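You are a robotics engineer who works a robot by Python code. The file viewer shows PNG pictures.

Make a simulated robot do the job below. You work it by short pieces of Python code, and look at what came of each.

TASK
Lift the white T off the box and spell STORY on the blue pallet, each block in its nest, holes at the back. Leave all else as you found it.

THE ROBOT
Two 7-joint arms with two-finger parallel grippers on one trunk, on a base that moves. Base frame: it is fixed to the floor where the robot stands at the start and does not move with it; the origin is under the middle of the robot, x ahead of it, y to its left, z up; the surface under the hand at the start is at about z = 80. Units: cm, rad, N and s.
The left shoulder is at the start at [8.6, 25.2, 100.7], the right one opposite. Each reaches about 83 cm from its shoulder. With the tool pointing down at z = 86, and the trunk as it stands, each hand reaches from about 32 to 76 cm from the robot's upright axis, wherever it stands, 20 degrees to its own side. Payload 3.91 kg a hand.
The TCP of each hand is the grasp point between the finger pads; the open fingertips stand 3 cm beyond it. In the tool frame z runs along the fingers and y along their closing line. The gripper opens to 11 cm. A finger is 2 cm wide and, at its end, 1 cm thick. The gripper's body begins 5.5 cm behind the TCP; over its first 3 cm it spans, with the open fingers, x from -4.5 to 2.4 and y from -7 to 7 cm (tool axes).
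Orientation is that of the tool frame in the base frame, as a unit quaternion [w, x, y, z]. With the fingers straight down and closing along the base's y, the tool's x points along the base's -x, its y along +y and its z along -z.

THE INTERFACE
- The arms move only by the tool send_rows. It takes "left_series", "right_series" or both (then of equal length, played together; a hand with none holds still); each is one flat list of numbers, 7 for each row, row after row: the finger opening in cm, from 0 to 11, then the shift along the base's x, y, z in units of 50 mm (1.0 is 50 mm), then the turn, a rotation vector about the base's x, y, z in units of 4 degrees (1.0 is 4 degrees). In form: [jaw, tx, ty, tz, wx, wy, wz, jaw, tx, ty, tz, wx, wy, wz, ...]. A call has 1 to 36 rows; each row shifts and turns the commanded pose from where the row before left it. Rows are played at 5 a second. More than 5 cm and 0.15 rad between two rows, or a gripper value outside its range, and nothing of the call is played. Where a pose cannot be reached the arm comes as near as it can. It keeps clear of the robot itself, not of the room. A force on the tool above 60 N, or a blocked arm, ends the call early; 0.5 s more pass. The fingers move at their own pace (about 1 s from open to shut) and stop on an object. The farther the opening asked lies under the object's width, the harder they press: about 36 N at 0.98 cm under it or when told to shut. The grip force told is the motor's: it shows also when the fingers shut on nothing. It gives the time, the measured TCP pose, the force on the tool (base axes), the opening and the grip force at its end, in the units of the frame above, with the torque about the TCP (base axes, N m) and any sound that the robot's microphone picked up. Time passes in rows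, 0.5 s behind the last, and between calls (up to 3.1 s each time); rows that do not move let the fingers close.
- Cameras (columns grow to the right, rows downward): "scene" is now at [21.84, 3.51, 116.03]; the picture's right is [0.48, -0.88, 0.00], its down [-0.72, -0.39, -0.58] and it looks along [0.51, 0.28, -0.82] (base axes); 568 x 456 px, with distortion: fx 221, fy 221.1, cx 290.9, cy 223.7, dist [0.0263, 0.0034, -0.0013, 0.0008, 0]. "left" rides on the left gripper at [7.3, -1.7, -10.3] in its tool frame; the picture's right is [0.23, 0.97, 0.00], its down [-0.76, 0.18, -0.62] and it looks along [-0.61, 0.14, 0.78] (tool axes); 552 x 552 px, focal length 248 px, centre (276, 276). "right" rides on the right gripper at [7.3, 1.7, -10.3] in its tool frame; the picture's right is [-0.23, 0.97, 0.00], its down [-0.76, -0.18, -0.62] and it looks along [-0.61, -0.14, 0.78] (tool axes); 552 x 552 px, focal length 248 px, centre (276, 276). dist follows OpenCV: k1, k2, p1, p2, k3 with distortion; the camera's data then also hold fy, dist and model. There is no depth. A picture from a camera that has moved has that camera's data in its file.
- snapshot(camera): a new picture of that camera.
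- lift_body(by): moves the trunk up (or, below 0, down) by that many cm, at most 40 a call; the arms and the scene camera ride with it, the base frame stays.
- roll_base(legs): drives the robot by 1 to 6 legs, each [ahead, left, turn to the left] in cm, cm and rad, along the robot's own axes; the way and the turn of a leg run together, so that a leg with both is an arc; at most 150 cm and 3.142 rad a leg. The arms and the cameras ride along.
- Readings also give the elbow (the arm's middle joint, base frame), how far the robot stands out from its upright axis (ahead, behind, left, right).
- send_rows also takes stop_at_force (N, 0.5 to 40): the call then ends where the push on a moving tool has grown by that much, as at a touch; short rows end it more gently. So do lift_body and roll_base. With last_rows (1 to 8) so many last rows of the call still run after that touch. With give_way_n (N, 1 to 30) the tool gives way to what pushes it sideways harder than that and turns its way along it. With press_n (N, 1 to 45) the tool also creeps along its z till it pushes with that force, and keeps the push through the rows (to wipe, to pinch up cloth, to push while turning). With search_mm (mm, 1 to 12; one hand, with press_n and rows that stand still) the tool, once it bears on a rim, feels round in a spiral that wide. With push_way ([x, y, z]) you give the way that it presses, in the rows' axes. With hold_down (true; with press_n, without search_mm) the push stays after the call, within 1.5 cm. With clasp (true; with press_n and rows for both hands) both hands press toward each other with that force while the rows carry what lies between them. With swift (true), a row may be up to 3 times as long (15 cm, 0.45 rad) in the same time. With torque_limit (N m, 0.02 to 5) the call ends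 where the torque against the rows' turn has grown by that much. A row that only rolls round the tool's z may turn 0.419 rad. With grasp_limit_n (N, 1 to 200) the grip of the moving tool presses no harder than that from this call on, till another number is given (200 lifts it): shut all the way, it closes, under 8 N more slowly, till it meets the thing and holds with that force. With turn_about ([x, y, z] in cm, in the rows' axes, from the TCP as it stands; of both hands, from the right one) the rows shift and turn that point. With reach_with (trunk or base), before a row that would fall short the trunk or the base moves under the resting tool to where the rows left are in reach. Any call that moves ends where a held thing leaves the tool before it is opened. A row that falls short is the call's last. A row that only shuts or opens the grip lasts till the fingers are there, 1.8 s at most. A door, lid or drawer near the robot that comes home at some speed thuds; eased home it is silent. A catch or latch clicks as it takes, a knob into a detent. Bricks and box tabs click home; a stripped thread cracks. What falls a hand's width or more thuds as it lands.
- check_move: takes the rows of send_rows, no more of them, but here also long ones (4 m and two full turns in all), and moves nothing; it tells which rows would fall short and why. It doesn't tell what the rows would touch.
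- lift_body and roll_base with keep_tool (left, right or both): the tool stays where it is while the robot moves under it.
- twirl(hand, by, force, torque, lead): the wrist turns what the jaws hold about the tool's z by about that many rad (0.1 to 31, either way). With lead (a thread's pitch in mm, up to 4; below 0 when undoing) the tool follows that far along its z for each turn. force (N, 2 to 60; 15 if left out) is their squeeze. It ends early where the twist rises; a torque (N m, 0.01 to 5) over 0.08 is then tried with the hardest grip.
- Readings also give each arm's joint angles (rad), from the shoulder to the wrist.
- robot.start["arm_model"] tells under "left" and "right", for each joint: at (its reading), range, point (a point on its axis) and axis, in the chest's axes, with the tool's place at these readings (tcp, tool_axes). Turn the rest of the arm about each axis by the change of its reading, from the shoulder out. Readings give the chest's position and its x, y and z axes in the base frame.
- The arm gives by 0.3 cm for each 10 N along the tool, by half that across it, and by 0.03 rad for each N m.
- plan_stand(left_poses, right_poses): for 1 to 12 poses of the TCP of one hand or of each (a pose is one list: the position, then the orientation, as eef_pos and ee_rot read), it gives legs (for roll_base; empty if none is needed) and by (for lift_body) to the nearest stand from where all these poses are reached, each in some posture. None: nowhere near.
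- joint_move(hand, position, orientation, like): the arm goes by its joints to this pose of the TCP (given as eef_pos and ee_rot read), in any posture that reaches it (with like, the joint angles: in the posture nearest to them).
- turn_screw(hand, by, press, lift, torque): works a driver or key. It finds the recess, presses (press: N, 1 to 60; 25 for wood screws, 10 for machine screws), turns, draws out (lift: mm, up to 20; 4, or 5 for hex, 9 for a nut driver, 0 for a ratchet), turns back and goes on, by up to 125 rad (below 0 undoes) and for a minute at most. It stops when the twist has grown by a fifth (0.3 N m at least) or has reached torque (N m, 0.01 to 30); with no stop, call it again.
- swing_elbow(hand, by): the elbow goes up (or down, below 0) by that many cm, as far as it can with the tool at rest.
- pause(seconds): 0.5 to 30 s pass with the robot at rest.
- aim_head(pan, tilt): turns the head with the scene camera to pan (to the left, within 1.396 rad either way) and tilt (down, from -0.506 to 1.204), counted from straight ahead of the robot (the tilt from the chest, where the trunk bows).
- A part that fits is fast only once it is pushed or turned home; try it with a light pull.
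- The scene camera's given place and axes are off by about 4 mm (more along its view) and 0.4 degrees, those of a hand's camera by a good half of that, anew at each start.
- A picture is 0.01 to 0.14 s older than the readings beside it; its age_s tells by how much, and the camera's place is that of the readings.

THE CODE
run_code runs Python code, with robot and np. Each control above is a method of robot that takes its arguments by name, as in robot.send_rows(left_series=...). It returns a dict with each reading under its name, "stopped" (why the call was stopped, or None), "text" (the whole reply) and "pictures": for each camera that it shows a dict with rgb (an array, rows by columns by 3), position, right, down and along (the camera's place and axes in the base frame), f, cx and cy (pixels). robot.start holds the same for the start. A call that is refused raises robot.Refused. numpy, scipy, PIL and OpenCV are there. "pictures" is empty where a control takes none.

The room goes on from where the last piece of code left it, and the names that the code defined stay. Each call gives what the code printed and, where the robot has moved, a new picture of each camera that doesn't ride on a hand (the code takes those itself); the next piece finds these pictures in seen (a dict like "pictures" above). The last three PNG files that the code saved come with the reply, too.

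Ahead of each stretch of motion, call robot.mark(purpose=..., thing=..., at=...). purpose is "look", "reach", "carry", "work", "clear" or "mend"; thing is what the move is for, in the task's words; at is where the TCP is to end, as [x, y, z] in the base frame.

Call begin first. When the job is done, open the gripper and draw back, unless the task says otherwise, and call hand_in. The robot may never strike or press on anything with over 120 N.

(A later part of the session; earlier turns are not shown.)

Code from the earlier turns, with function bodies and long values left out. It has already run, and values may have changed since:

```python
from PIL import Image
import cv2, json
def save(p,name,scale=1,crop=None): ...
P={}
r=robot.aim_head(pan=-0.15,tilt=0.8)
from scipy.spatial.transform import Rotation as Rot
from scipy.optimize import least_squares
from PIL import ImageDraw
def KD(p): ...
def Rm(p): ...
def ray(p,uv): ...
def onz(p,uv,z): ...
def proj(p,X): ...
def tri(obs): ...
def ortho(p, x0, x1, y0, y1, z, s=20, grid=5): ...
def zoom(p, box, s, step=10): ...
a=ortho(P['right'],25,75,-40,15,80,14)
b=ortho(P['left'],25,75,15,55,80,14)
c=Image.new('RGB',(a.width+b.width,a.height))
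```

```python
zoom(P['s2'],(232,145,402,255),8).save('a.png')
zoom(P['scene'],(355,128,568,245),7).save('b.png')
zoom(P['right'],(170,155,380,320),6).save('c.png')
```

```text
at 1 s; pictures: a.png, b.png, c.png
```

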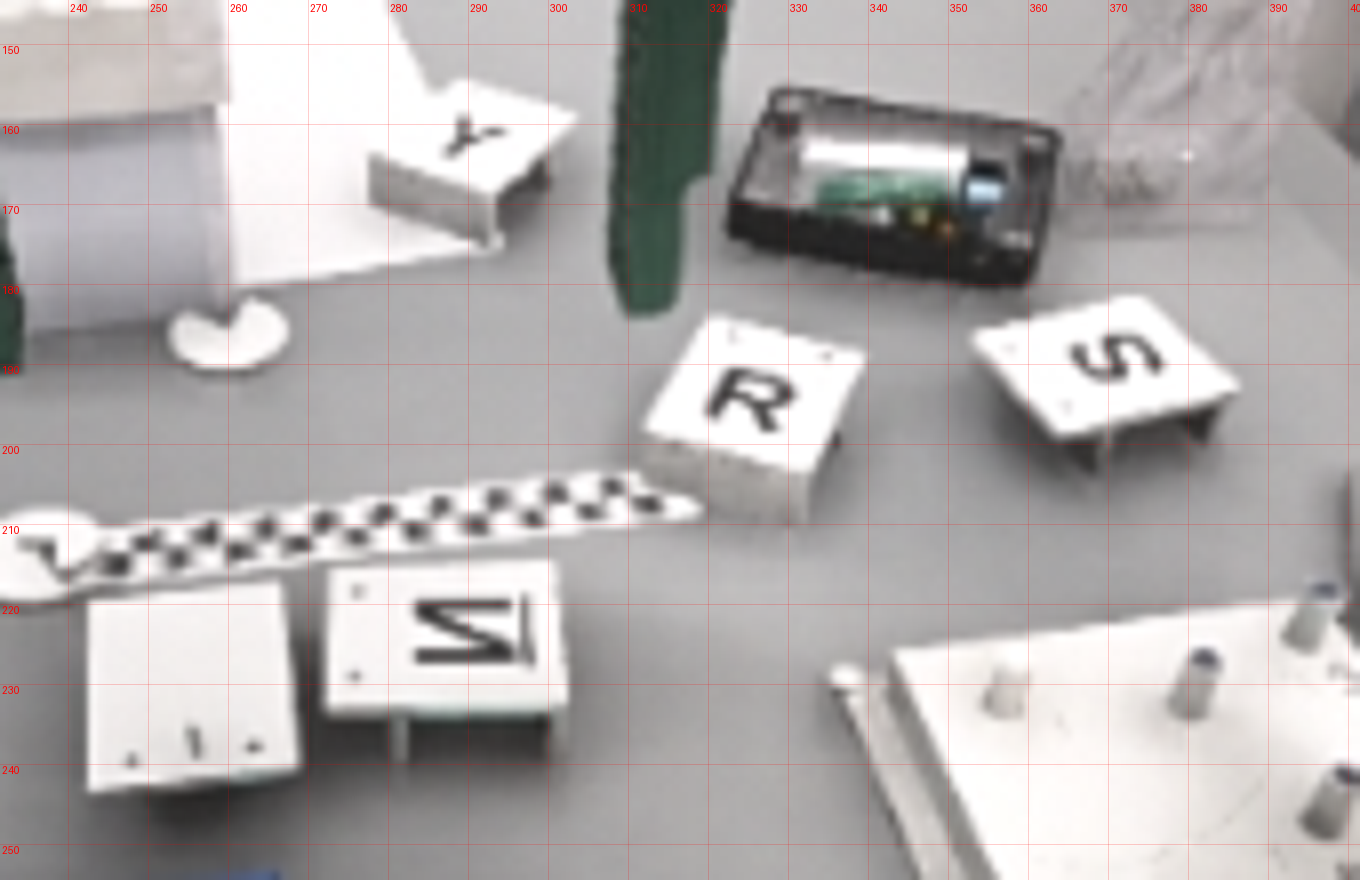

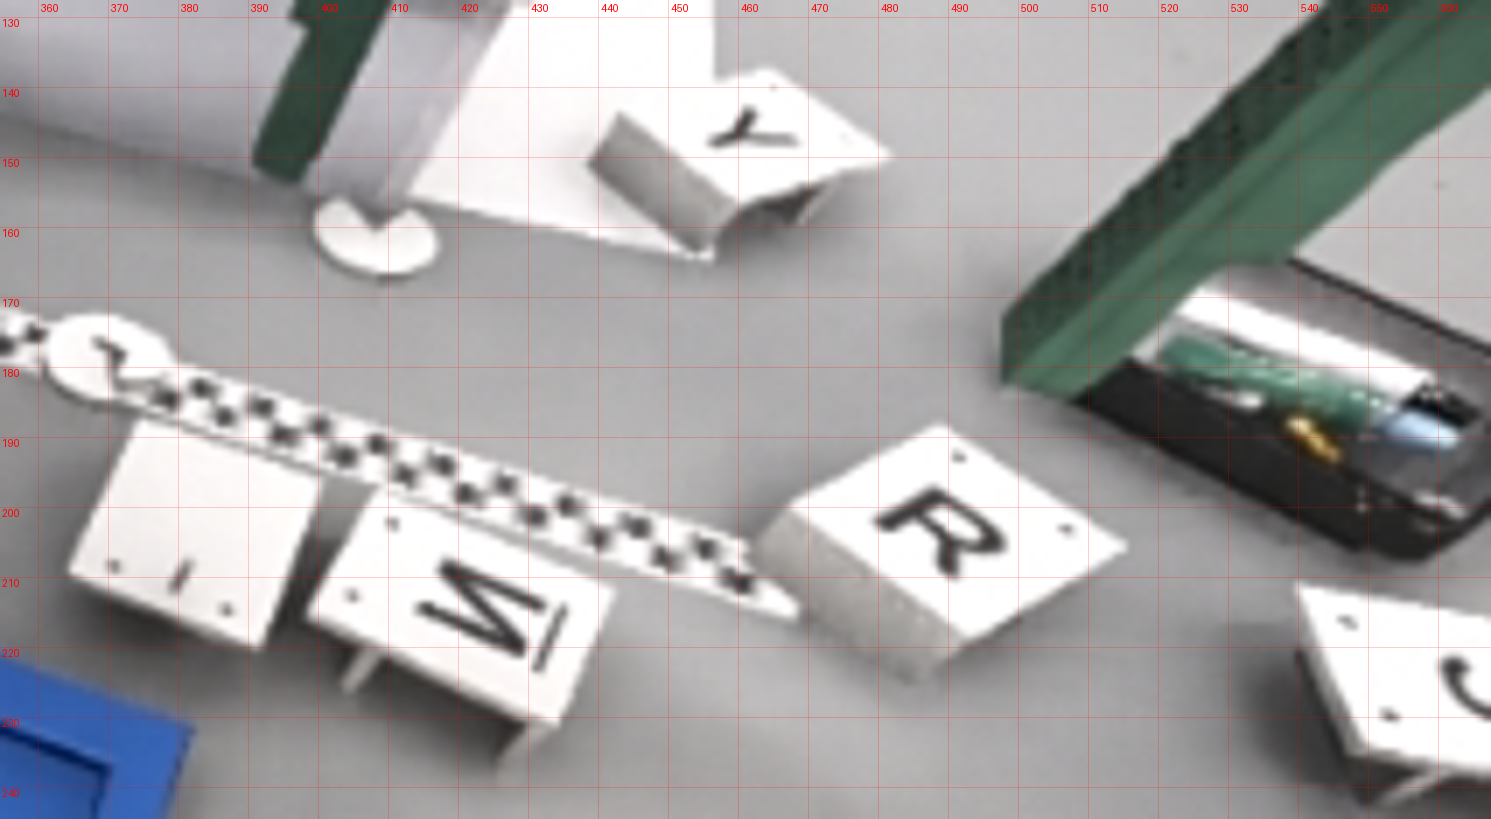

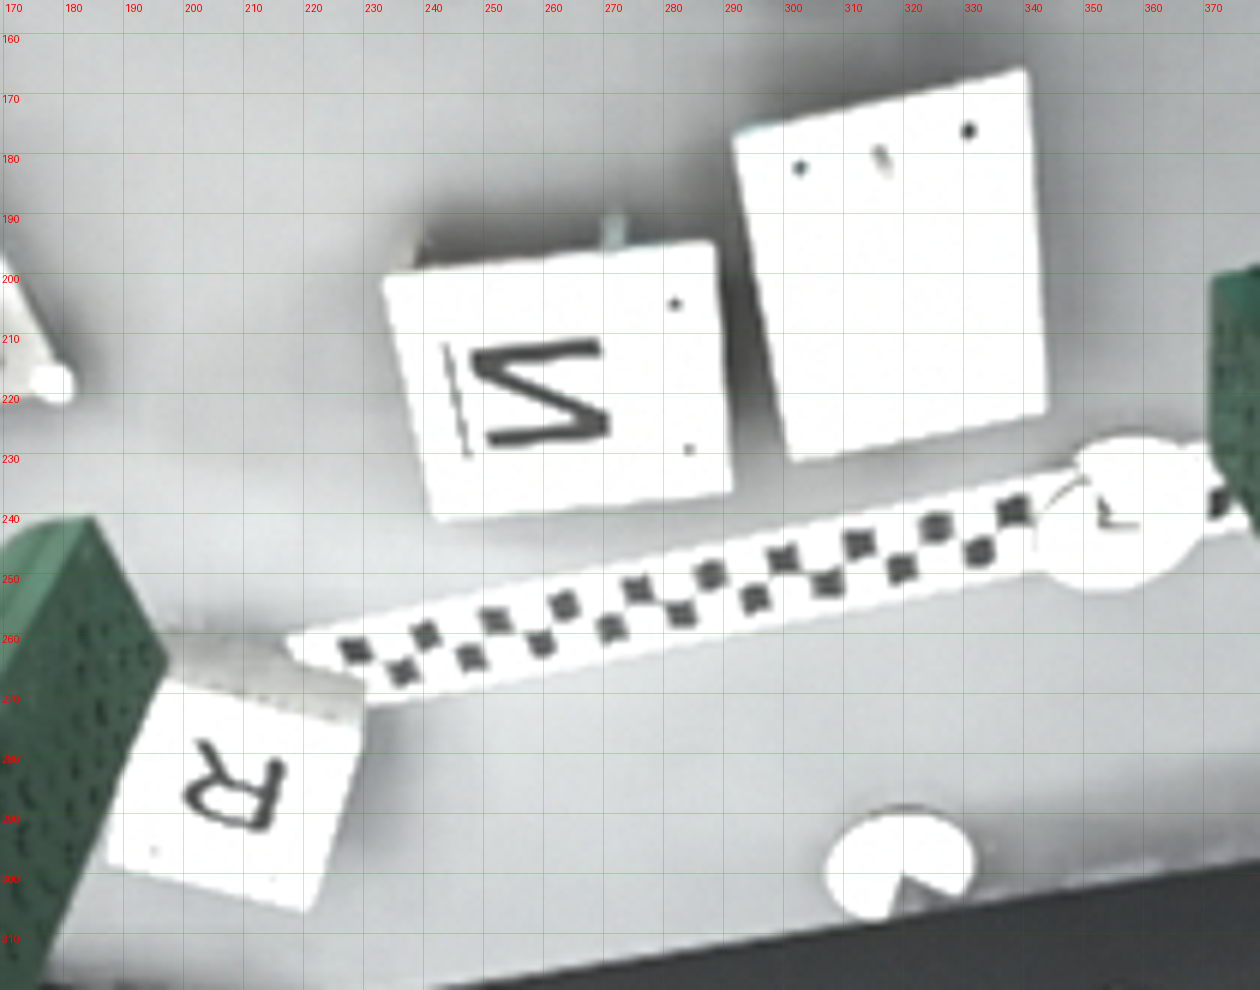

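```python
zoom(P['s2'],(135,90,310,230),7).save('a.png')
zoom(P['scene'],(295,35,470,175),7).save('b.png')
zoom(P['s2'],(0,245,285,360),5).save('c.png')
```

```text
at 1 s; pictures: a.png, b.png, c.png
```

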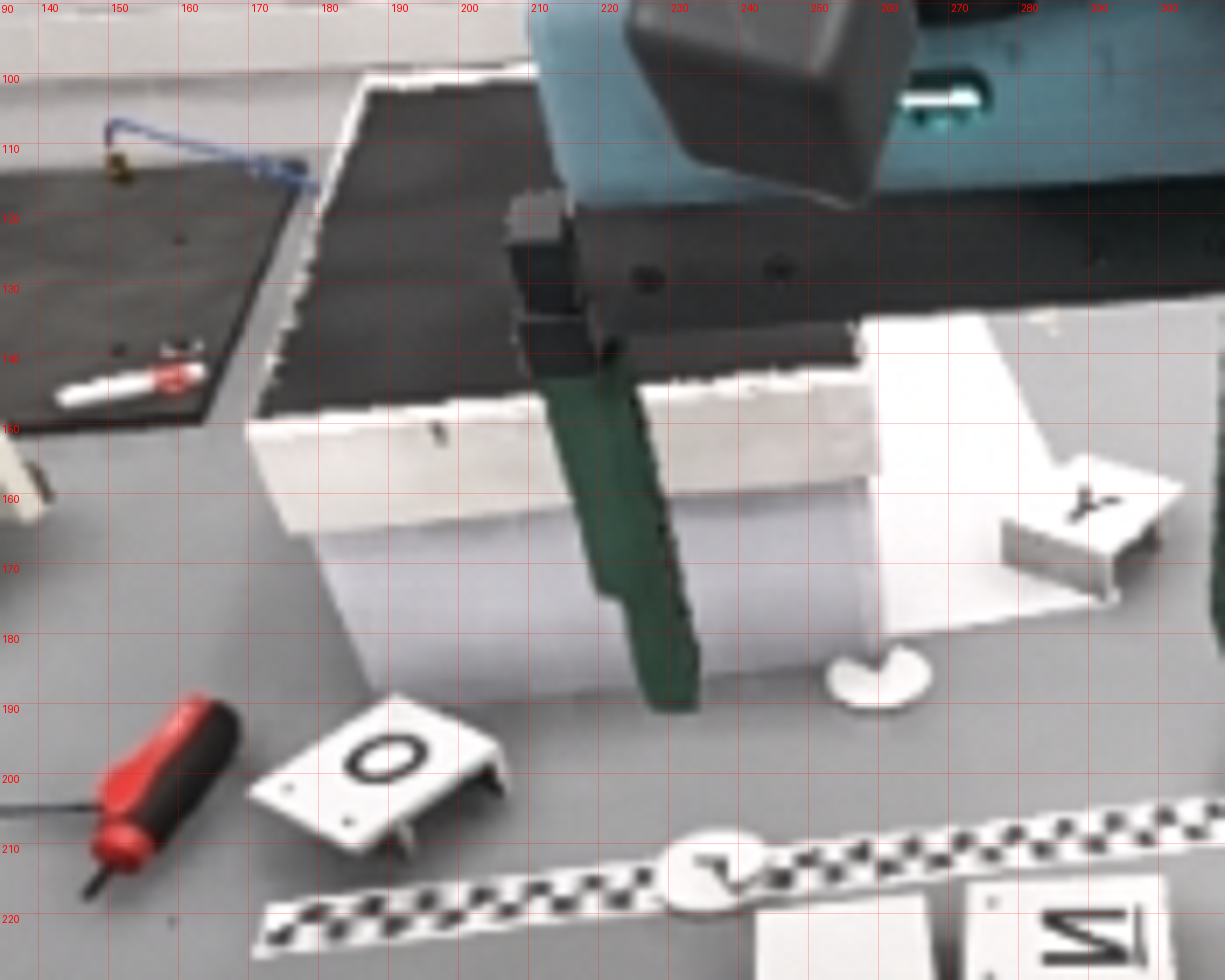

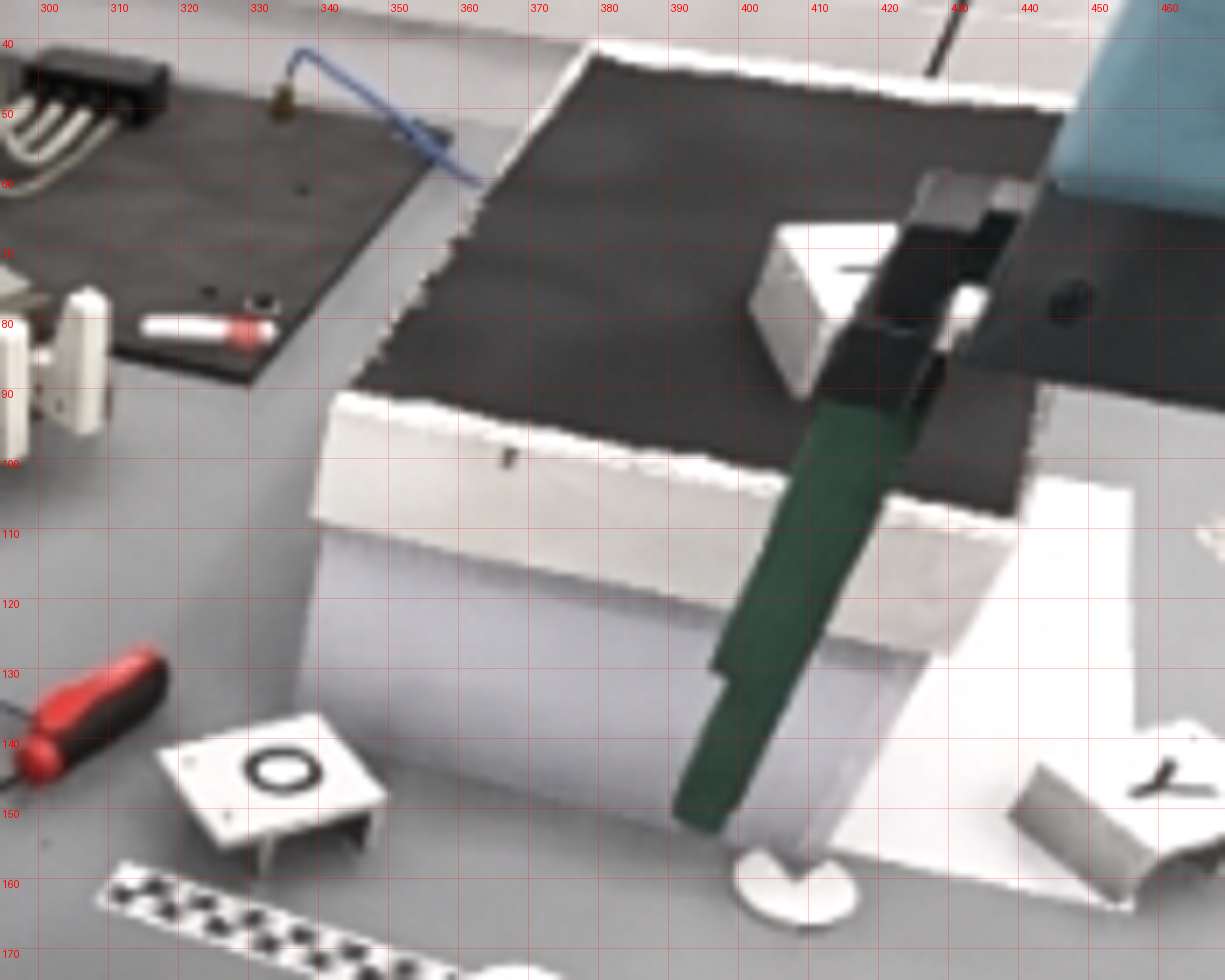

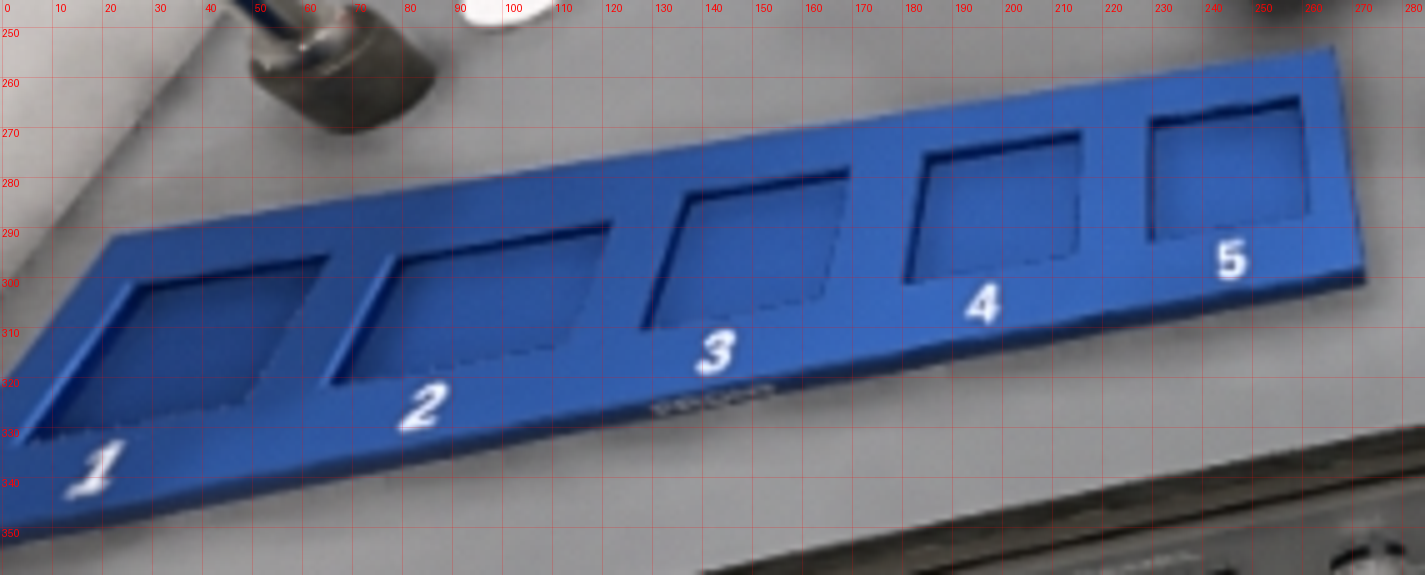

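```python
CAM={'scene':'scene','s2':'scene','left':'left','right':'right'}
OBS=[]
def add(k,d,w=1.0):
    for n,uv in d.items(): OBS.append((k,n,np.array(uv,float),w))
add('left',dict(n3FR=(24.3,98.6),n3FL=(84.2,111.7),n3BL=(95.6,162.3),n3BR=(43,152),n2FR=(102.5,115.5),n2FL=(168.8,129.8),n2BL=(171,171.5),n2BR=(111.5,160),n1FR=(186,133.5),n1FL=(237.5,144.8),n1BL=(233.5,188.3),n1BR=(187.3,179.7),npFL=(254.5,124),npBL=(244.5,205.8),n4BL=(20,147.5)))
add('right',dict(n5FR=(294.3,59.2),n5FL=(359.3,35.8),n5BL=(362,105.5),n5BR=(305,123),n4FR=(389,25.5),n4BL=(451.5,78),n4BR=(388,97.5),n3BR=(480.7,69.2),npFR=(270,30.5),npBR=(294,149),
  bN1=(233.2,200.8),bN2=(288.5,194.5),bN3=(291.5,236.3),bN4=(242,241.5),bNh1=(281.9,205),bNh2=(284.2,229.4),
  bI1=(291.5,177),bI2=(340.5,165.7),bI3=(344,223),bI4=(301.3,231.5),bIh1=(302.8,182.4),bIh2=(330.9,176.2),
  bRFL=(230,275.8),bRBL=(221.3,306.5),bRBR=(186,298),tc1=(228.7,263),tc2=(236.5,266.5),tc3=(338.3,239.5),tc4=(288,250.3)))
add('scene',dict(n1BL=(206.5,173.3),n1BR=(226.3,180.5),n1FR=(212,195),n1FL=(191.5,187),n2BL=(232.5,186),n2BR=(258,195.5),n2FL=(220,199),n3BL=(268,197),n3BR=(291.8,205.7),n3FR=(280.2,223.6),n3FL=(256,213.3),n4BL=(303,210.3),n4BR=(329,220.8),n4FR=(319.5,240),n4FL=(292,228.5),n5BL=(341,225.3),n5BR=(370.5,237),n5FR=(363,258.3),n5FL=(332,245),npBL=(206.5,165.5),npBR=(382.3,231.3),npFR=(368,273.5),npFL=(178.3,191.7),
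  bN1=(434.5,230.3),bN2=(398.3,215),bN3=(408.7,197.3),bN4=(442.5,212),bNh1=(404.8,212.5),bNh2=(410.6,202.3),
  bI1=(391.7,220.3),bI2=(364.2,209),bI3=(374.3,187.5),bI4=(400.8,196.3),bIh1=(386.9,214.5),bIh2=(370.8,208.3),
  bRFL=(467.3,199.5),bRBL=(488.7,188),bRBR=(515.8,205.5),bRFR=(492.7,219),tc1=(460.2,210.7),tc2=(455.3,206),tc3=(378.3,184.5),tc4=(412.3,195.3),
  bYFL=(443,143.5),bYFR=(460,156.8),bYBR=(482,149.5),bYBL=(464,137),tYFL=(438.5,151),tRFR=(485.3,225.5),
  bSBR=(539.5,210.7),bSBL=(549.5,233.5),
  bOBR=(316.8,142),bOBL=(326,155.3),bOFL=(350,148),bOFR=(339.7,136.3)))
add('s2',dict(n1BL=(25,301),n1BR=(66,295.3),n1FR=(48.5,325),n1FL=(2,333.3),n2BL=(77.5,295.5),n2BR=(122,288.5),n2FL=(63.5,322),n3BL=(136.3,283),n3BR=(169.5,277.7),n3FR=(164,304),n3FL=(127,310.7),n4BL=(184,275),n4BR=(216,270.3),n4FR=(215,295),n4FL=(180,301.5),n5BL=(229.2,268),n5BR=(259.6,263.4),n5FR=(261.3,287.5),n5FL=(229,293),npBL=(22,292),npBR=(266.5,253.7),npFR=(272.5,298),
  bN1=(302.5,232.5),bN2=(272.2,233.3),bN3=(272.7,215.5),bN4=(300.8,214.6),bNh1=(275.8,229),bNh2=(276.2,218.4),
  bI1=(269,240.2),bI2=(242.5,243.5),bI3=(242.5,219.7),bI4=(266.5,217.2),bIh1=(263.1,237.8),bIh2=(247.9,239.6),
  bRFL=(311.8,198),bRBL=(320.5,183.8),bRBR=(339.8,189),bRFR=(332.5,203.7),tc1=(312.5,207.5),tc2=(308.2,205.3),tc3=(246,215),tc4=(276,211.5),
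  bYFL=(277.7,163.5),bYFR=(293.3,168.8),bYBR=(303.8,159.2),bYBL=(288.7,154.3),tYFL=(277.7,169.7),tRFR=(331.8,210),
  bSBR=(352.8,186.5),bSBL=(363.5,199),bSFL=(386.7,192.7),bSFR=(374,181.2),
  bOBR=(169.8,202.4),bOBL=(185.3,211),bOFL=(206,196.3),bOFR=(191,188.6)))
OFF={c:np.zeros(6) for c in ['scene','left','right']}
def corr(p,o):
    q=dict(p);R=Rm(p)
    q['position']=np.array(p['position'])+o[:3]@R
    R2=Rot.from_rotvec(o[3:]).as_matrix()@R
    q['right'],q['down'],q['along']=R2
    return q
def C(k): return corr(P[k],OFF[CAM[k]])
ZP={'n':81.2,'b':82.5,'t':80.}
PT={}
def bundle(verbose=True):
    names=sorted({o[1] for o in OBS}); idx={n:i for i,n in enumerate(names)}
    zk=sorted({n[0] for n in names}); cams=list(OFF)
    for k,n,uv,w in OBS:
        if n not in PT: PT[n]=onz(P[k],uv,ZP[n[0]])[0]
    x0=np.r_[np.concatenate([OFF[c] for c in cams]),[ZP[z] for z in zk],np.concatenate([PT[n][:2] for n in names])]
    keys=sorted({o[0] for o in OBS}); by={k:[o for o in OBS if o[0]==k] for k in keys}
    def un(x):
        of={c:x[6*i:6*i+6] for i,c in enumerate(cams)}; z=dict(zip(zk,x[18:18+len(zk)]))
        xy=x[18+len(zk):].reshape(-1,2)
        return of,z,np.c_[xy,[z[n[0]] for n in names]]
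    def f(x):
        of,z,X=un(x);res=[]
        for k in keys:
            pr=proj(corr(P[k],of[CAM[k]]),X[[idx[o[1]] for o in by[k]]])
            res.append(((pr-np.array([o[2] for o in by[k]]))*np.array([o[3] for o in by[k]])[:,None]/0.5).ravel())
        for c in cams:
            s=np.array([.25,.25,.4,.005,.005,.005])*(1 if c=='scene' else .55)
            res.append(of[c]/s)
        return np.concatenate(res)
    s=least_squares(f,x0,loss='soft_l1',f_scale=2)
    of,z,X=un(s.x);OFF.update(of);ZP.update(z)
    for n in names: PT[n]=X[idx[n]]
    r=f(s.x);print('rms px',np.sqrt(np.mean(r[:-18]**2))*.5,ZP)
    for c in cams: print(c,OFF[c][:3],np.degrees(OFF[c][3:]))
bundle()
def quad(pre):
    FL,FR,BL,BR=[PT[pre+s] for s in ['FL','FR','BL','BR']]
    c=(FL+FR+BL+BR)/4;u=(BL+BR-FL-FR)/2;l=(FL+BL-FR-BR)/2
    print(pre,'c',c,'len %.2f wid %.2f yaw %.1f / %.1f'%(np.linalg.norm(u),np.linalg.norm(l),np.degrees(np.arctan2(u[1],u[0])),np.degrees(np.arctan2(-l[0],l[1]))))
for q in ['np','n1','n2','n3','n4','n5','bS','bO','bR','bY']: quad(q)
print({n:PT[n] for n in PT if n[0]=='t' or n[:2] in('bN','bI')})
print('box',tri([(C('scene'),(342,90.7)),(C('s2'),(169.5,150))]),tri([(C('scene'),(440.5,109.5)),(C('s2'),(258.5,143))]))
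print(onz(C('s2'),[(259.5,184),(190,190.5)],ZP['t']))
```

```text
rms px 0.2410991401185627 {'n': np.float64(81.56909939837016), 'b': np.float64(82.62815099790465), 't': np.float64(80.44067549457152)}
scene [0.44 0.07 0.1 ] [ 0.    0.01 -0.01]
left [-0.03  0.03  0.  ] [-0.03  0.05  0.07]
right [-0.03  0.07 -0.02] [ 0.11 -0.02  0.09]
np c [44.62 19.45 81.57] len 9.30 wid 40.79 yaw 1.9 / 2.1
n1 c [44.19 35.48 81.57] len 4.93 wid 5.57 yaw 2.3 / 1.8
n2 c [44.19 27.46 81.57] len 4.37 wid 6.66 yaw 2.5 / 1.9
n3 c [44.82 19.45 81.57] len 5.00 wid 5.56 yaw 2.1 / 1.8
n4 c [45.08 11.45 81.57] len 5.00 wid 5.57 yaw 2.4 / 1.7
n5 c [45.34  3.45 81.57] len 5.00 wid 5.62 yaw 1.7 / 2.0
bS c [ 65.44 -28.14  82.63] len 6.45 wid 5.26 yaw 101.8 / 101.7
bO c [68.35 16.7  82.63] len 6.41 wid 5.41 yaw 140.8 / 138.7
bR c [ 65.55 -16.92  82.63] len 6.48 wid 5.33 yaw -32.8 / -32.9
bY c [ 82.07 -10.48  82.63] len 6.40 wid 5.39 yaw -39.1 / -41.0
{'bN1': array([53.62, -8.68, 82.63]), 'bN2': array([54.3 , -2.3 , 82.63]), 'bN3': array([59.72, -2.99, 82.63]), 'bN4': array([59.  , -9.35, 82.63]), 'bNh1': array([55.39, -3.26, 82.63]), 'bNh2': array([58.56, -3.66, 82.63]), 'bI1': array([52.48, -1.56, 82.63]), 'bI2': array([52.52,  3.74, 82.63]), 'bI3': array([59.33,  3.72, 82.63]), 'bI4': array([59.32, -1.61, 82.63]), 'bIh1': array([53.34, -0.44, 82.63]), 'bIh2': array([53.37,  2.66, 82.63]), 'tc1': array([ 63.31, -13.13,  80.44]), 'tc2': array([ 64.21, -12.19,  80.44]), 'tc3': array([62.97,  3.21, 80.44]), 'tc4': array([63.14, -4.  , 80.44]), 'tYFL': array([81.53, -6.48, 80.44]), 'tRFR': array([ 61.61, -17.58,  80.44])}
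box (array([76.09, 19.25, 91.42]), [array([ 0. , -0.1]), array([0. , 0.1])]) (array([74.51, -1.54, 92.65]), [array([-0.1,  0.6]), array([-0.2, -0.4])])
[[75.14 -0.59 80.44]
 [74.88 17.99 80.44]]
at 1 s; pictures: none, as the robot has not moved
```

```python
print('T bottom',onz(C('scene'),[(401.5,78),(409,91.5)],92.4),'top',onz(C('scene'),[(405.5,67),(413.5,79.5),(435,77)],94.6))
print('floor left cam',onz(C('left'),[(5,0),(100,0),(200,0),(300,0)],0))
print('floor s2',onz(C('s2'),[(150,455),(250,455),(340,452),(450,432),(567,417)],0))
print('at z=25',onz(C('s2'),[(150,455),(250,455),(340,452),(450,432),(567,417)],25))
print('estop',tri([(C('scene'),(535,445)),(C('s2'),(433,341))]))
print('knob blue',tri([(C('scene'),(454,381)),(C('s2'),(378,336))]))
print('caster',onz(C('s2'),[(382,378),(105,450)],0),onz(C('scene'),[(415,414),(196,289)],0))
print('handle',tri([(C('scene'),(189,270)),(C('s2'),(62,443)),(C('left'),(296,53))]))
print('red knob',tri([(C('scene'),(139,224)),(C('left'),(383,78))]))
print('spike',tri([(C('scene'),(225.5,111)),(C('s2'),(17,218)),(C('left'),(190,291))]))
print('wedge top',tri([(C('scene'),(217,78)),(C('s2'),(0,190))]))
R0=Rot.from_quat([0,1,0,0])
def ori(yaw,lean=0):
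    # lean>0: wrist tilts toward camera side (fingers point to hand's 'ahead')
    return Rot.from_euler('z',yaw,degrees=True)*Rot.from_euler('y',-lean,degrees=True)*R0
def wxyz(R): q=R.as_quat();return [float(q[3]),float(q[0]),float(q[1]),float(q[2])]
def fromq(q): return Rot.from_quat([q[1],q[2],q[3],q[0]])
def pose(p,yaw,lean=0): return [float(v) for v in p]+wxyz(ori(yaw,lean))
print(ori(0,20).as_matrix())
def ps(**k):
    try: print(robot.plan_stand(**k)['text'])
    except Exception as e: print('ERR',e)
ps(left_poses=[pose((82,3,97),-65)])
ps(right_poses=[pose((82,3,97),-65)])
ps(right_poses=[pose((81.5,-10,84.5),-40)])
ps(right_poses=[pose((44,35.5,85),-178),pose((65.4,-28,84.5),-78)])
ps(left_poses=[pose((82,3,97),-65),pose((44,27.5,85),2)],right_poses=[pose((81.5,-10,84.5),-40),pose((45,3.5,85),2)])
ps(left_poses=[pose((82,3,97),-65),pose((44,27.5,85),2)],right_poses=[pose((81.5,-10,84.5),-40),pose((45,3.5,85),2),pose((44,35.5,85),-178),pose((65.4,-28,84.5),-78)])
```

```text
T bottom [[85.99  8.5  92.4 ]
 [80.13  5.51 92.4 ]] top [[85.91  8.52 94.6 ]
 [80.38  5.62 94.6 ]
 [83.45  1.89 94.6 ]]
floor left cam [[ 35.6  -44.34   0.  ]
 [ 28.92 -15.93   0.  ]
 [ 21.89  13.98   0.  ]
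 [ 14.86  43.89   0.  ]]
floor s2 [[  28.74   48.82    0.  ]
 [  22.82   13.46    0.  ]
 [  18.72  -18.89    0.  ]
 [  18.22  -61.53    0.  ]
 [  17.13 -107.99   -0.  ]]
at z=25 [[ 27.61  38.04  25.  ]
 [ 22.95  10.23  25.  ]
 [ 19.73 -15.22  25.  ]
 [ 19.34 -48.75  25.  ]
 [ 18.48 -85.29  25.  ]]
estop (array([ 33.73, -32.33,  67.68]), [array([0.2, 0.6]), array([-0.3, -0.3])])
knob blue (array([ 36.68, -22.59,  65.63]), [array([0.1, 0.7]), array([-0.3, -0.5])])
caster [[ 37.14 -43.79   0.  ]
 [ 32.89  65.01  -0.  ]] [[ 37.21 -43.95   0.  ]
 [ 32.88  66.36   0.  ]]
handle (array([31.08, 43.56, 52.97]), [array([-1. ,  0.4]), array([-0.4,  1. ]), array([-1.4,  2.6])])
red knob (array([32.11, 55.51, 67.33]), [array([-3.1,  1.1]), array([-4.3,  5.1])])
spike (array([54.65, 36.08, 92.37]), [array([-0.4,  0.2]), array([ 0.5, -0.6]), array([-0. , -0.2])])
wedge top (array([59.94, 40.84, 94.69]), [array([3. , 4.3]), array([-8.8, -3.2])])
[[-0.94  0.    0.34]
 [ 0.    1.    0.  ]
 [-0.34  0.   -0.94]]
legs: [[0.0, 0.0, -1.047]]
by: 10.0
legs: [[0.0, 0.0, 1.047]]
by: 10.0
legs: [[0.0, 0.0, 1.047]]
by: 0.0
legs: [[0.0, 7.5, 0.0], [0.0, 0.0, 0.524]]
by: 0.0
legs: None
by: None
legs: None
by: None
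at 1 s; pictures: scene
```

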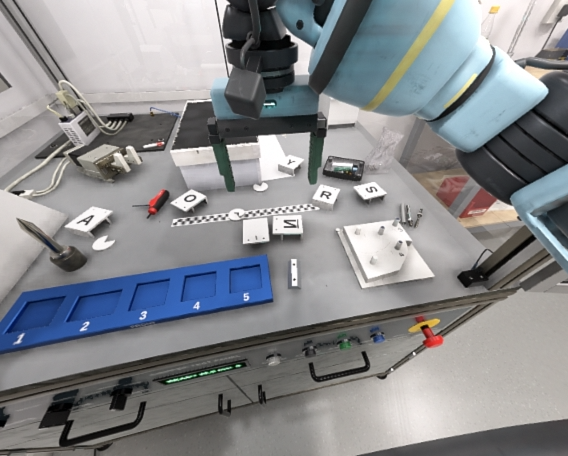

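```python
for x in [68,72,76,80,85,90,100]:
    print(x,end=' ');ps(left_poses=[pose((x,25,95),0)],right_poses=[pose((x,-25,95),0)])
print('chest edge at floor',onz(C('scene'),[(135,257),(200,298),(280,348),(360,402),(440,455)],0))
print('left wall',onz(C('left'),[(388,95),(425,5)],0))
def cm(**k):
    try: print(robot.check_move(**k)['text'])
    except Exception as e: print('ERR',e)
cm(right_series=[11,(81.5-51.12)/5,(-10+2.92)/5,(85-100.11)/5,0,0,-10])
```

```text
68 legs: []
by: 0.0
72 legs: None
by: None
76 legs: None
by: None
80 legs: None
by: None
85 legs: None
by: None
90 legs: None
by: None
100 legs: None
by: None
chest edge at floor [[ 30.52 109.93   0.  ]
 [ 30.31  61.26  -0.  ]
 [ 30.64  13.57   0.  ]
 [ 30.07 -24.23   0.  ]
 [ 30.28 -53.44   0.  ]]
left wall [[30.12 82.08  0.  ]
 [ 7.   81.91  0.  ]]
right hand would fall short: row 1 (row 1: the arm is stretched; short by 13.5 cm and 0.262 rad; no clear posture reaches the last pose from here; it does with the base 20.0 cm ahead and 0.0 to the left; with reach_with the robot looks for a place from which the rows are in reach)
at 1 s; pictures: scene
```

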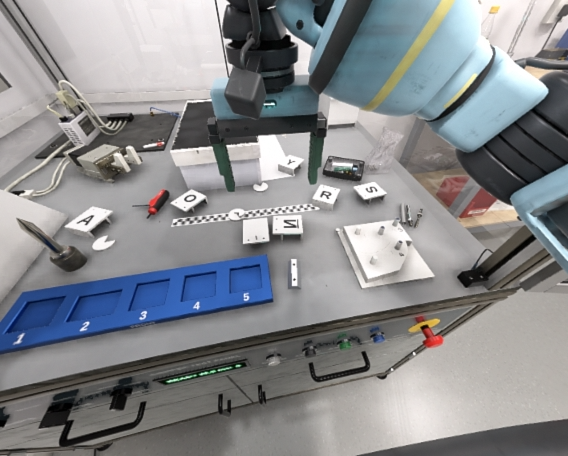

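```python
AM=robot.start['arm_model']
def fk(q,hand='right',ch=None):
    m=AM[hand];R=np.eye(3);t=np.zeros(3);pts=[];axs=[]
    for i in range(7):
        p=np.array(m['point'][i]);a=np.array(m['axis'][i]);a=a/np.linalg.norm(a)
        pts.append(R@p+t);axs.append(R@a)
        Ri=cv2.Rodrigues(a*(q[i]-m['at'][i]))[0]
        t=R@(p-Ri@p)+t;R=R@Ri
    tcp=R@np.array(m['tcp'])+t;Rt=R@np.array(m['tool_axes']).T
    cp,cR=ch
    return cR@tcp+cp,cR@Rt,np.array(pts)@cR.T+cp,np.array(axs)@cR.T
def chest(r): return np.array(r['chest position']),np.array(r['chest axes']).T
CH0=chest(robot.start)
def stand(th,dx=0,dy=0,dz=0):
    Rz=Rot.from_euler('z',th,degrees=True).as_matrix()
    return Rz@CH0[0]+[dx,dy,dz],Rz@CH0[1]
q0=np.array(robot.start['right_joint angles'])
print(fk(q0,'right',CH0)[:3])
RNG=np.array(AM['right']['range'])
def ik(q,p,R,ch,hand='right',elbow=None,we=0.02):
    def f(x):
        t,Rt,pts,ax=fk(x,hand,ch)
        r=[t-p,Rot.from_matrix(Rt@R.as_matrix().T).as_rotvec()*30,(x-q)*0.05]
        if elbow is not None: r.append((pts[3]-elbow)*we)
        return np.concatenate(r)
    s=least_squares(f,np.clip(q,RNG[:,0]+1e-3,RNG[:,1]-1e-3),bounds=(RNG[:,0],RNG[:,1]))
    t,Rt,pts,ax=fk(s.x,hand,ch)
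    return s.x,np.linalg.norm(s.fun[:6]),pts[3]
allp=[pose((84.5,4.6,100),-62),pose((44,27.5,85),2),pose((81.5,-10,84.5),-40),pose((45,3.5,85),2),pose((44,35.5,85),-178),pose((65.4,-28,84.5),-78),pose((68.3,16.7,84.5),-40),pose((45,19.5,85),-178),pose((65.5,-17,84.5),-33),pose((45,11.5,85),2)]
ps(right_poses=allp)
ps(right_poses=allp[1:])
def sim(q,ch,way,n=8):
    p,Rt,_,_=fk(q,'right',ch);yaw=way[0][1]
    p=np.array(way[0][0],float)
    for pp,y in way[1:]:
        worst=0;ey=99
        for s in np.linspace(0,1,n+1)[1:]:
            q,e,el=ik(q,p+(np.array(pp)-p)*s,ori(yaw+(y-yaw)*s),ch);worst=max(worst,e);ey=min(ey,el[1])
        p=np.array(pp,float);yaw=y
        print(pp,y,'err %.1f'%worst,q,el,'min ey %.1f'%ey)
    return q
for th,dy in [(55,0)]:
    q=q0.copy()
    for s in np.linspace(0,1,9)[1:]:
        q,e,el=ik(q,np.array([51.1,-2.9,100.1]),ori(0),stand(th*s,0,dy*s));print(th*s,e,q,el)
    sim(q,stand(th,0,dy),[((51.1,-2.9,100.1),0),((84.5,4.6,100),-62),((44,27.5,86),2),((68.3,16.7,86),-40),((45,19.5,86),-178),((65.4,-28,86),-78),((44,35.5,86),-178),((65.5,-17,86),-33),((45,11.5,86),2),((81.5,-10,86),-40),((45,3.5,86),2)])
```

```text
(array([ 51.17,  -2.99, 100.17]), array([[-1., -0.,  0.],
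       [-0.,  1., -0.],
       [-0., -0., -1.]]), array([[  8.69, -18.21, 100.78],
       [  8.69, -25.21, 100.78],
       [ 18.41, -27.19, 101.94],
       [ 41.49, -29.09, 105.87],
       [ 46.53, -21.3 , 110.29],
       [ 51.14,  -2.96, 119.16],
       [ 51.16,  -2.97, 113.66]]))
legs: [[0.0, -7.5, 0.0], [0.0, 0.0, 1.571]]
by: 20.0
legs: [[0.0, -7.5, 0.0], [0.0, 0.0, 1.047]]
by: -10.0
6.875 3.783298812164575e-05 [ 2.31  0.38 -1.17  1.63 -1.42  2.01 -1.72] [ 44.17 -29.84 105.71]
13.75 3.2491220064028955e-05 [ 2.31  0.56 -1.17  1.76 -1.36  2.01 -1.63] [ 46.56 -30.27 105.55]
20.625 2.8692680155809108e-05 [ 2.32  0.74 -1.16  1.88 -1.3   2.01 -1.56] [ 48.59 -30.45 105.4 ]
27.5 2.545266398155986e-05 [ 2.34  0.93 -1.16  2.   -1.25  2.01 -1.5 ] [ 50.17 -30.48 105.24]
34.375 2.4577931551066004e-05 [ 2.38  1.12 -1.17  2.1  -1.19  2.01 -1.47] [ 51.19 -30.42 105.09]
41.25 8.620997791811006e-05 [ 2.5   1.33 -1.27  2.18 -1.13  2.01 -1.46] [ 51.55 -30.34 104.95]
48.125 1.0263850294699943 [ 2.97  1.52 -1.71  2.26 -1.1   2.01 -1.45] [ 51.66 -29.67 103.86]
55.0 0.0009250479498860606 [ 1.91  1.8  -0.62  2.3  -1.04  2.01 -1.53] [ 49.7  -30.19 104.72]
(84.5, 4.6, 100) -62 err 0.0 [-0.19  2.26  0.42  0.62 -0.9   1.67 -1.6 ] [ 56.27  -6.91 114.13] min ey -29.0
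(44, 27.5, 86) 2 err 0.0 [-0.18  2.57  0.71  2.   -1.07  1.03 -1.22] [ 51.89   1.41 119.51] min ey -13.7
(68.3, 16.7, 86) -40 err 0.0 [-0.08  2.2   0.4   1.59 -1.08  1.2  -1.22] [ 55.91  -9.86 114.71] min ey -9.9
(45, 19.5, 86) -178 err 0.0 [ 0.12  2.57  0.36  2.24 -0.99  0.83  1.81] [ 48.95  -4.1  124.51] min ey -9.9
(65.4, -28, 86) -78 err 0.0 [ 1.5   2.36 -1.36  1.78 -1.14  1.2  -1.44] [ 37.14 -35.26 115.09] min ey -35.3
(44, 35.5, 86) -178 err 0.0 [-0.64  2.57  1.27  1.7  -1.32  1.42  1.99] [ 54.75   6.84 109.01] min ey -33.8
(65.5, -17, 86) -33 err 0.0 [-0.55  1.04  1.51  1.94 -1.66  1.91 -1.78] [ 42.82 -35.41  95.  ] min ey -35.4
(45, 11.5, 86) 2 err 0.0 [-0.6   1.82  1.36  2.45 -1.41  1.59 -1.09] [ 57.55 -16.7  104.05] min ey -35.1
(81.5, -10, 86) -40 err 0.0 [-0.6   1.56  1.36  1.21 -1.63  1.7  -1.86] [ 54.42 -24.31 101.08] min ey -27.9
(45, 3.5, 86) 2 err 2.6 [ 0.66  1.4   0.23  2.51 -1.4   1.88 -1.26] [ 54.4  -23.65  95.96] min ey -30.3
at 1 s; pictures: scene
```

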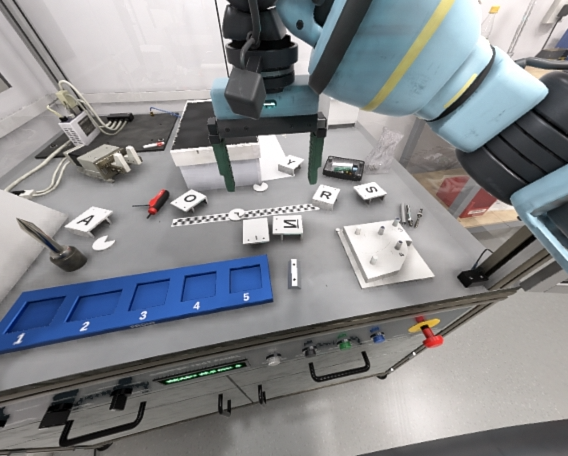

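```python
def rows_from(poses,jaws):
    out=[]
    for (p0,R0_),(p1,R1),j in zip(poses[:-1],poses[1:],jaws):
        out+=[float(j)]+[float(v) for v in (np.array(p1)-p0)/5]+[float(v) for v in np.degrees((R1*R0_.inv()).as_rotvec())/4]
    return out
def test(th,dy,way):
    poses=[]
    for s in [0,.5,1]:
        Ri=Rot.from_euler('z',-th*s,degrees=True)
        poses.append((Ri.apply(np.array([51.12,-2.92-dy*s,100.11])),Ri*ori(0)))
    for p,y,l in way: poses.append((Ri.apply(np.array(p,float)-[0,dy,0]),Ri*ori(y,l)))
    cm(right_series=rows_from(poses,[7]*len(poses)))
wayA=[((66,2,103),-76,-10),((84.5,4.6,100),-152,-20),((84.5,4.6,96.5),-152,-20),((72,10,101),-140,-20),((44.5,27.5,88),-88,-20),((44.5,27.5,85),-88,-20),
 ((65,-16.5,90),-33,0),((65,-16.5,84.5),-33,0),((45,11.5,89),2,0),((45,11.5,85),2,0),((81.5,-10,91),-40,0),((81.5,-10,84.5),-40,0),((45.3,3.5,90),2,0),((45.3,3.5,85),2,0)]
wayB=[((45.3,3.5,90),2,0),((68.8,16.2,90),-40,0),((68.8,16.2,84.5),-40,0),((57,18,90),-110,0),((44.8,19.5,89),-178,0),((44.8,19.5,85),-178,0),((65.4,-28.8,90),-78,0),((65.4,-28.8,84.5),-78,0),((52,5,91),-130,0),((44,35.5,90),-178,0),((44,35.5,85),-178,0)]
for th,dy in [(35,11),(30,12),(40,10)]:
    print(th,dy);test(th,dy,wayA);test(th,dy,wayB)
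print('side grip T');
for th,dy in [(45,11),(50,11)]:
    test(th,dy,[((84.5,4.6,100),-62,0),((84.5,4.6,96.5),-62,0),((44.5,27.5,85),2,0),((45,11.5,85),2,0),((45.3,3.5,85),2,0)])
ps(right_poses=[pose((44,43,85),-178),pose((65.4,-20.5,84.5),-78)])
zoom(P['s2'],(420,190,568,330),8).save('a.png')
print(onz(C('s2'),[(478,267),(490,289),(400,170),(440,215),(470,250)],80.4))
```

```text
35 11
right hand would fall short: row 2, 16 (row 2: joint 1, 6 at its end (1 is at the shoulder); short by 0.6 cm and 0.0 rad; the last pose is in reach with the trunk moved by 5.0 cm; with reach_with the robot looks for a place from which the rows are in reach)
right hand would fall short: row 2 (row 2: joint 1, 6 at its end (1 is at the shoulder); short by 0.6 cm and 0.0 rad; another posture of the arm reaches the last pose; with reach_with the robot looks for a place from which the rows are in reach)
30 12
every row is in reach
every row is in reach
40 10
right hand would fall short: row 2, 3, 15, 16 (row 2: joint 1, 6 at its end (1 is at the shoulder); short by 4.2 cm and 0.07 rad; the last pose is in reach with the trunk moved by 10.0 cm; with reach_with the robot looks for a place from which the rows are in reach)
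right hand would fall short: row 2, 3 (row 2: joint 1, 6 at its end (1 is at the shoulder); short by 4.2 cm and 0.07 rad; another posture of the arm reaches the last pose; with reach_with the robot looks for a place from which the rows are in reach)
side grip T
right hand would fall short: row 2, 3, 6, 7 (row 2: joint 1, 6 at its end (1 is at the shoulder); short by 9.6 cm and 0.157 rad; the last pose is in reach with the trunk moved by -15.0 cm; with reach_with the robot looks for a place from which the rows are in reach)
right hand would fall short: row 2, 3, 4, 6, 7 (row 2: joint 1, 6 at its end (1 is at the shoulder); short by 14.0 cm and 0.209 rad; the last pose is in reach with the trunk moved by -15.0 cm; with reach_with the robot looks for a place from which the rows are in reach)
legs: [[0.0, 15.0, 0.0], [0.0, 0.0, 0.524]]
by: 0.0
[[ 41.86 -40.5   80.4 ]
 [ 37.49 -39.21  80.4 ]
 [ 75.79 -42.49  80.4 ]
 [ 56.13 -42.3   80.4 ]
 [ 45.74 -41.89  80.4 ]]
at 1 s; pictures: scene, a.png
```

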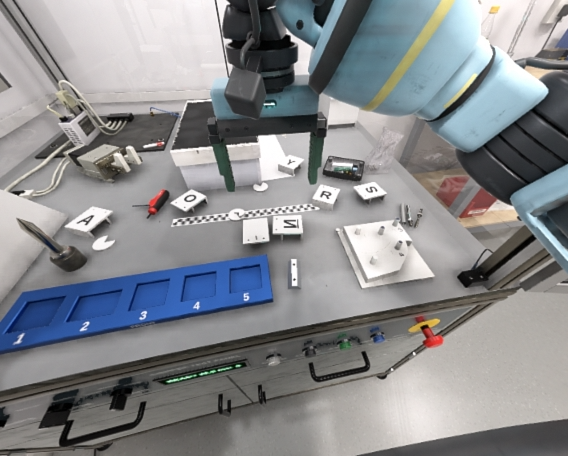

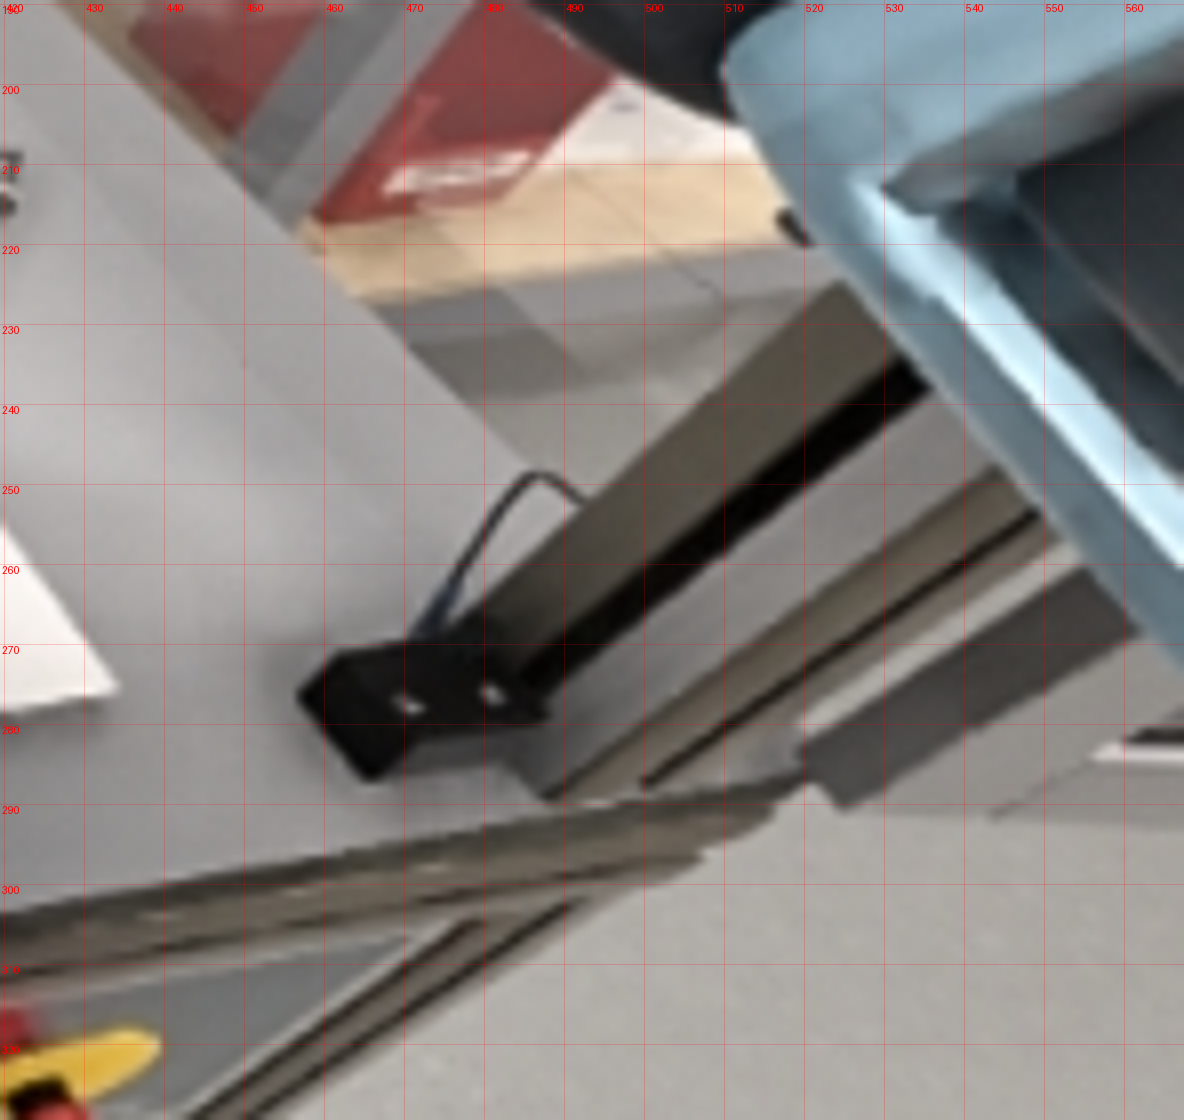

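```python
from scipy.ndimage import gaussian_filter1d
ST=dict(robot.start)
def upd(r):
    ST.update({k:v for k,v in r.items() if k!='pictures'});return r
def show(r,h='right'):
    upd(r)
    print('stop',r['stopped'],'t',r['time'],'pos',r[h+'_eef_pos'],'yl',np.round(yl(fromq(r[h+'_ee_rot'])),2),'F',r[h+'_wrist_force'],'M',r[h+'_moment'],'open',r[h+'_opening'],r[h+'_finger_force'],'\n q',r[h+'_joint angles'],'elbow',r[h+'_elbow'],'chest',r['chest position'])
def yl(R):
    e=(R*R0.inv()).as_euler('ZYX',degrees=True);return np.array([e[0],-e[1],e[2]])
def cur(h='right'): return np.array(ST[h+'_eef_pos']),fromq(ST[h+'_ee_rot'])
def plan(way,h='right',v=3.5,w=7.5,n=None,sm=1.0,start=None,yaw0=None):
    # way: list of (pos,yaw,lean,jaw[,speed]); corners rounded, eased in and out
    p0,Rc=start or cur(h);e=yl(Rc)
    if yaw0 is None: yaw0=e[0]-360 if e[0]>90 else e[0]
    K=[np.r_[p0,yaw0,e[1],e[2],JAW[h]]];T=[0]
    for x in way:
        k=np.r_[x[0],x[1],x[2],0,x[3]];vv=x[4] if len(x)>4 else v
        d=k-K[-1];T.append(T[-1]+max(np.linalg.norm(d[:3])/vv,np.linalg.norm(d[3:6])/w,.05));K.append(k)
    K=np.array(K);pad=1.5*sm
    t=np.arange(-pad,T[-1]+pad+.02,.02)
    X=np.stack([np.interp(t,T,K[:,i]) for i in range(7)],1)
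    if sm>0:
        win=np.hanning(int(2*pad/.02)|1);win/=win.sum();m=len(win)//2
        X=np.stack([np.convolve(np.pad(X[:,i],m,'edge'),win,'valid') for i in range(7)],1)
    n=n or max(1,int(np.ceil(T[-1]+pad*1.2)))
    ts=np.linspace(-pad*.6,T[-1]+pad*.6,n+1)
    Y=np.stack([np.interp(ts,t,X[:,i]) for i in range(7)],1);Y[0]=K[0];Y[-1]=K[-1]
    poses=[(y[:3],Rot.from_euler('ZYX',[y[3],-y[4],y[5]],degrees=True)*R0) for y in Y]
    return rows_from(poses,np.clip(Y[1:,6],0,11)),Y
JAW={'left':11.,'right':11.}
def go(way,h='right',kw={},**k):
    rows,Y=plan(way,h,**k)
    c=robot.check_move(**{h+'_series':rows})['text']
    if 'every row' not in c: print('NOT RUN',c);raise RuntimeError(c)
    r=robot.send_rows(**{h+'_series':rows},**kw);JAW[h]=way[-1][3];show(r,h);return r
def test2(th,dy,way):
    mid=np.array([62,-6,103.]);poses=[cur(),(mid,ori(-76,-10))]
    for s in [.5,1]:
        Ri=Rot.from_euler('z',-th*s,degrees=True)
        poses.append((Ri.apply(mid-[0,dy*s,0]),Ri*ori(-76,-10)))
    for p,y,l in way: poses.append((Ri.apply(np.array(p,float)-[0,dy,0]),Ri*ori(y,l)))
    cm(right_series=rows_from(poses,[7]*len(poses)))
for th,dy in [(30,12),(30,14),(28,14),(32,13),(26,14)]:
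    print(th,dy);test2(th,dy,wayA[1:]);test2(th,dy,wayB)
rr,Y=plan([((62,-6,103),-76,-10,9)]);print(Y)
rl,Yl=plan([((32,33,101),0,0,11)],'left',n=len(rr)//7)
cm(left_series=rl,right_series=rr)
```

```text
30 12
every row is in reach
every row is in reach
30 14
every row is in reach
every row is in reach
28 14
every row is in reach
every row is in reach
32 13
every row is in reach
every row is in reach
26 14
every row is in reach
every row is in reach
[[ 51.12  -2.92 100.11   0.    -0.     0.11  11.  ]
 [ 51.37  -2.99 100.18  -1.75  -0.23   0.11  10.95]
 [ 52.14  -3.21 100.38  -7.1   -0.93   0.1   10.81]
 [ 53.11  -3.48 100.64 -13.93  -1.83   0.09  10.63]
 [ 54.1   -3.76 100.9  -20.81  -2.74   0.08  10.45]
 [ 55.08  -4.04 101.16 -27.69  -3.64   0.07  10.27]
 [ 56.07  -4.32 101.42 -34.56  -4.55   0.06  10.09]
 [ 57.05  -4.6  101.69 -41.44  -5.45   0.05   9.91]
 [ 58.04  -4.88 101.95 -48.31  -6.36   0.04   9.73]
 [ 59.02  -5.16 102.21 -55.19  -7.26   0.03   9.55]
 [ 60.01  -5.44 102.47 -62.07  -8.17   0.02   9.37]
 [ 60.98  -5.71 102.73 -68.9   -9.07   0.01   9.19]
 [ 61.75  -5.93 102.93 -74.25  -9.77   0.     9.05]
 [ 62.    -6.   103.   -76.   -10.     0.     9.  ]]
every row is in reach
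at 1 s; pictures: scene
```

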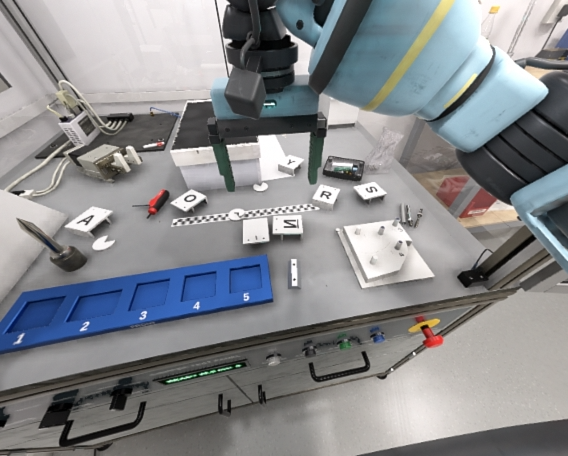

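```python
robot.mark(purpose="reach",thing="white T",at=[84.5,4.6,96.5])
r=robot.send_rows(left_series=rl,right_series=rr);JAW['right']=9
show(r);show(r,'left');print(r['stands out'])
POSE={}
def snap(k,c='right'):
    r=robot.snapshot(camera=c);P[k]=r['pictures'][c];CAM[k]=c;POSE[k]=cur('right');return P[k]
save(snap('r1'),'a.png',2)
save(snap('l1','left'),'b.png',2)
save(snap('s3','scene'),'c.png',2)
```

```text
stop None t 4.3 pos [61.9, -5.95, 103.06] yl [-76.06  -9.89  -0.02] F [0.8, 0.1, 0.1] M [0.03, -0.01, 0.01] open 9.08 0.1 
 q [2.525, 0.162, -1.497, 0.904, -1.229, 1.784, -0.993] elbow [40.05, -27.63, 112.11] chest [7.05, -0.02, 101.99]
stop None t 4.3 pos [32.18, 32.91, 100.93] yl [-0.    0.11  0.11] F [0.2, -0.3, -0.2] M [-0.01, 0.02, 0.04] open 10.99 0.2 
 q [0.597, 1.965, 0.581, 2.313, 2.236, -1.672, 0.901] elbow [11.22, 55.26, 115.21] chest [7.05, -0.02, 101.99]
[68.3, 32.0, 63.0, 34.7]
at 4 s; pictures: scene, a.png, b.png, c.png
```

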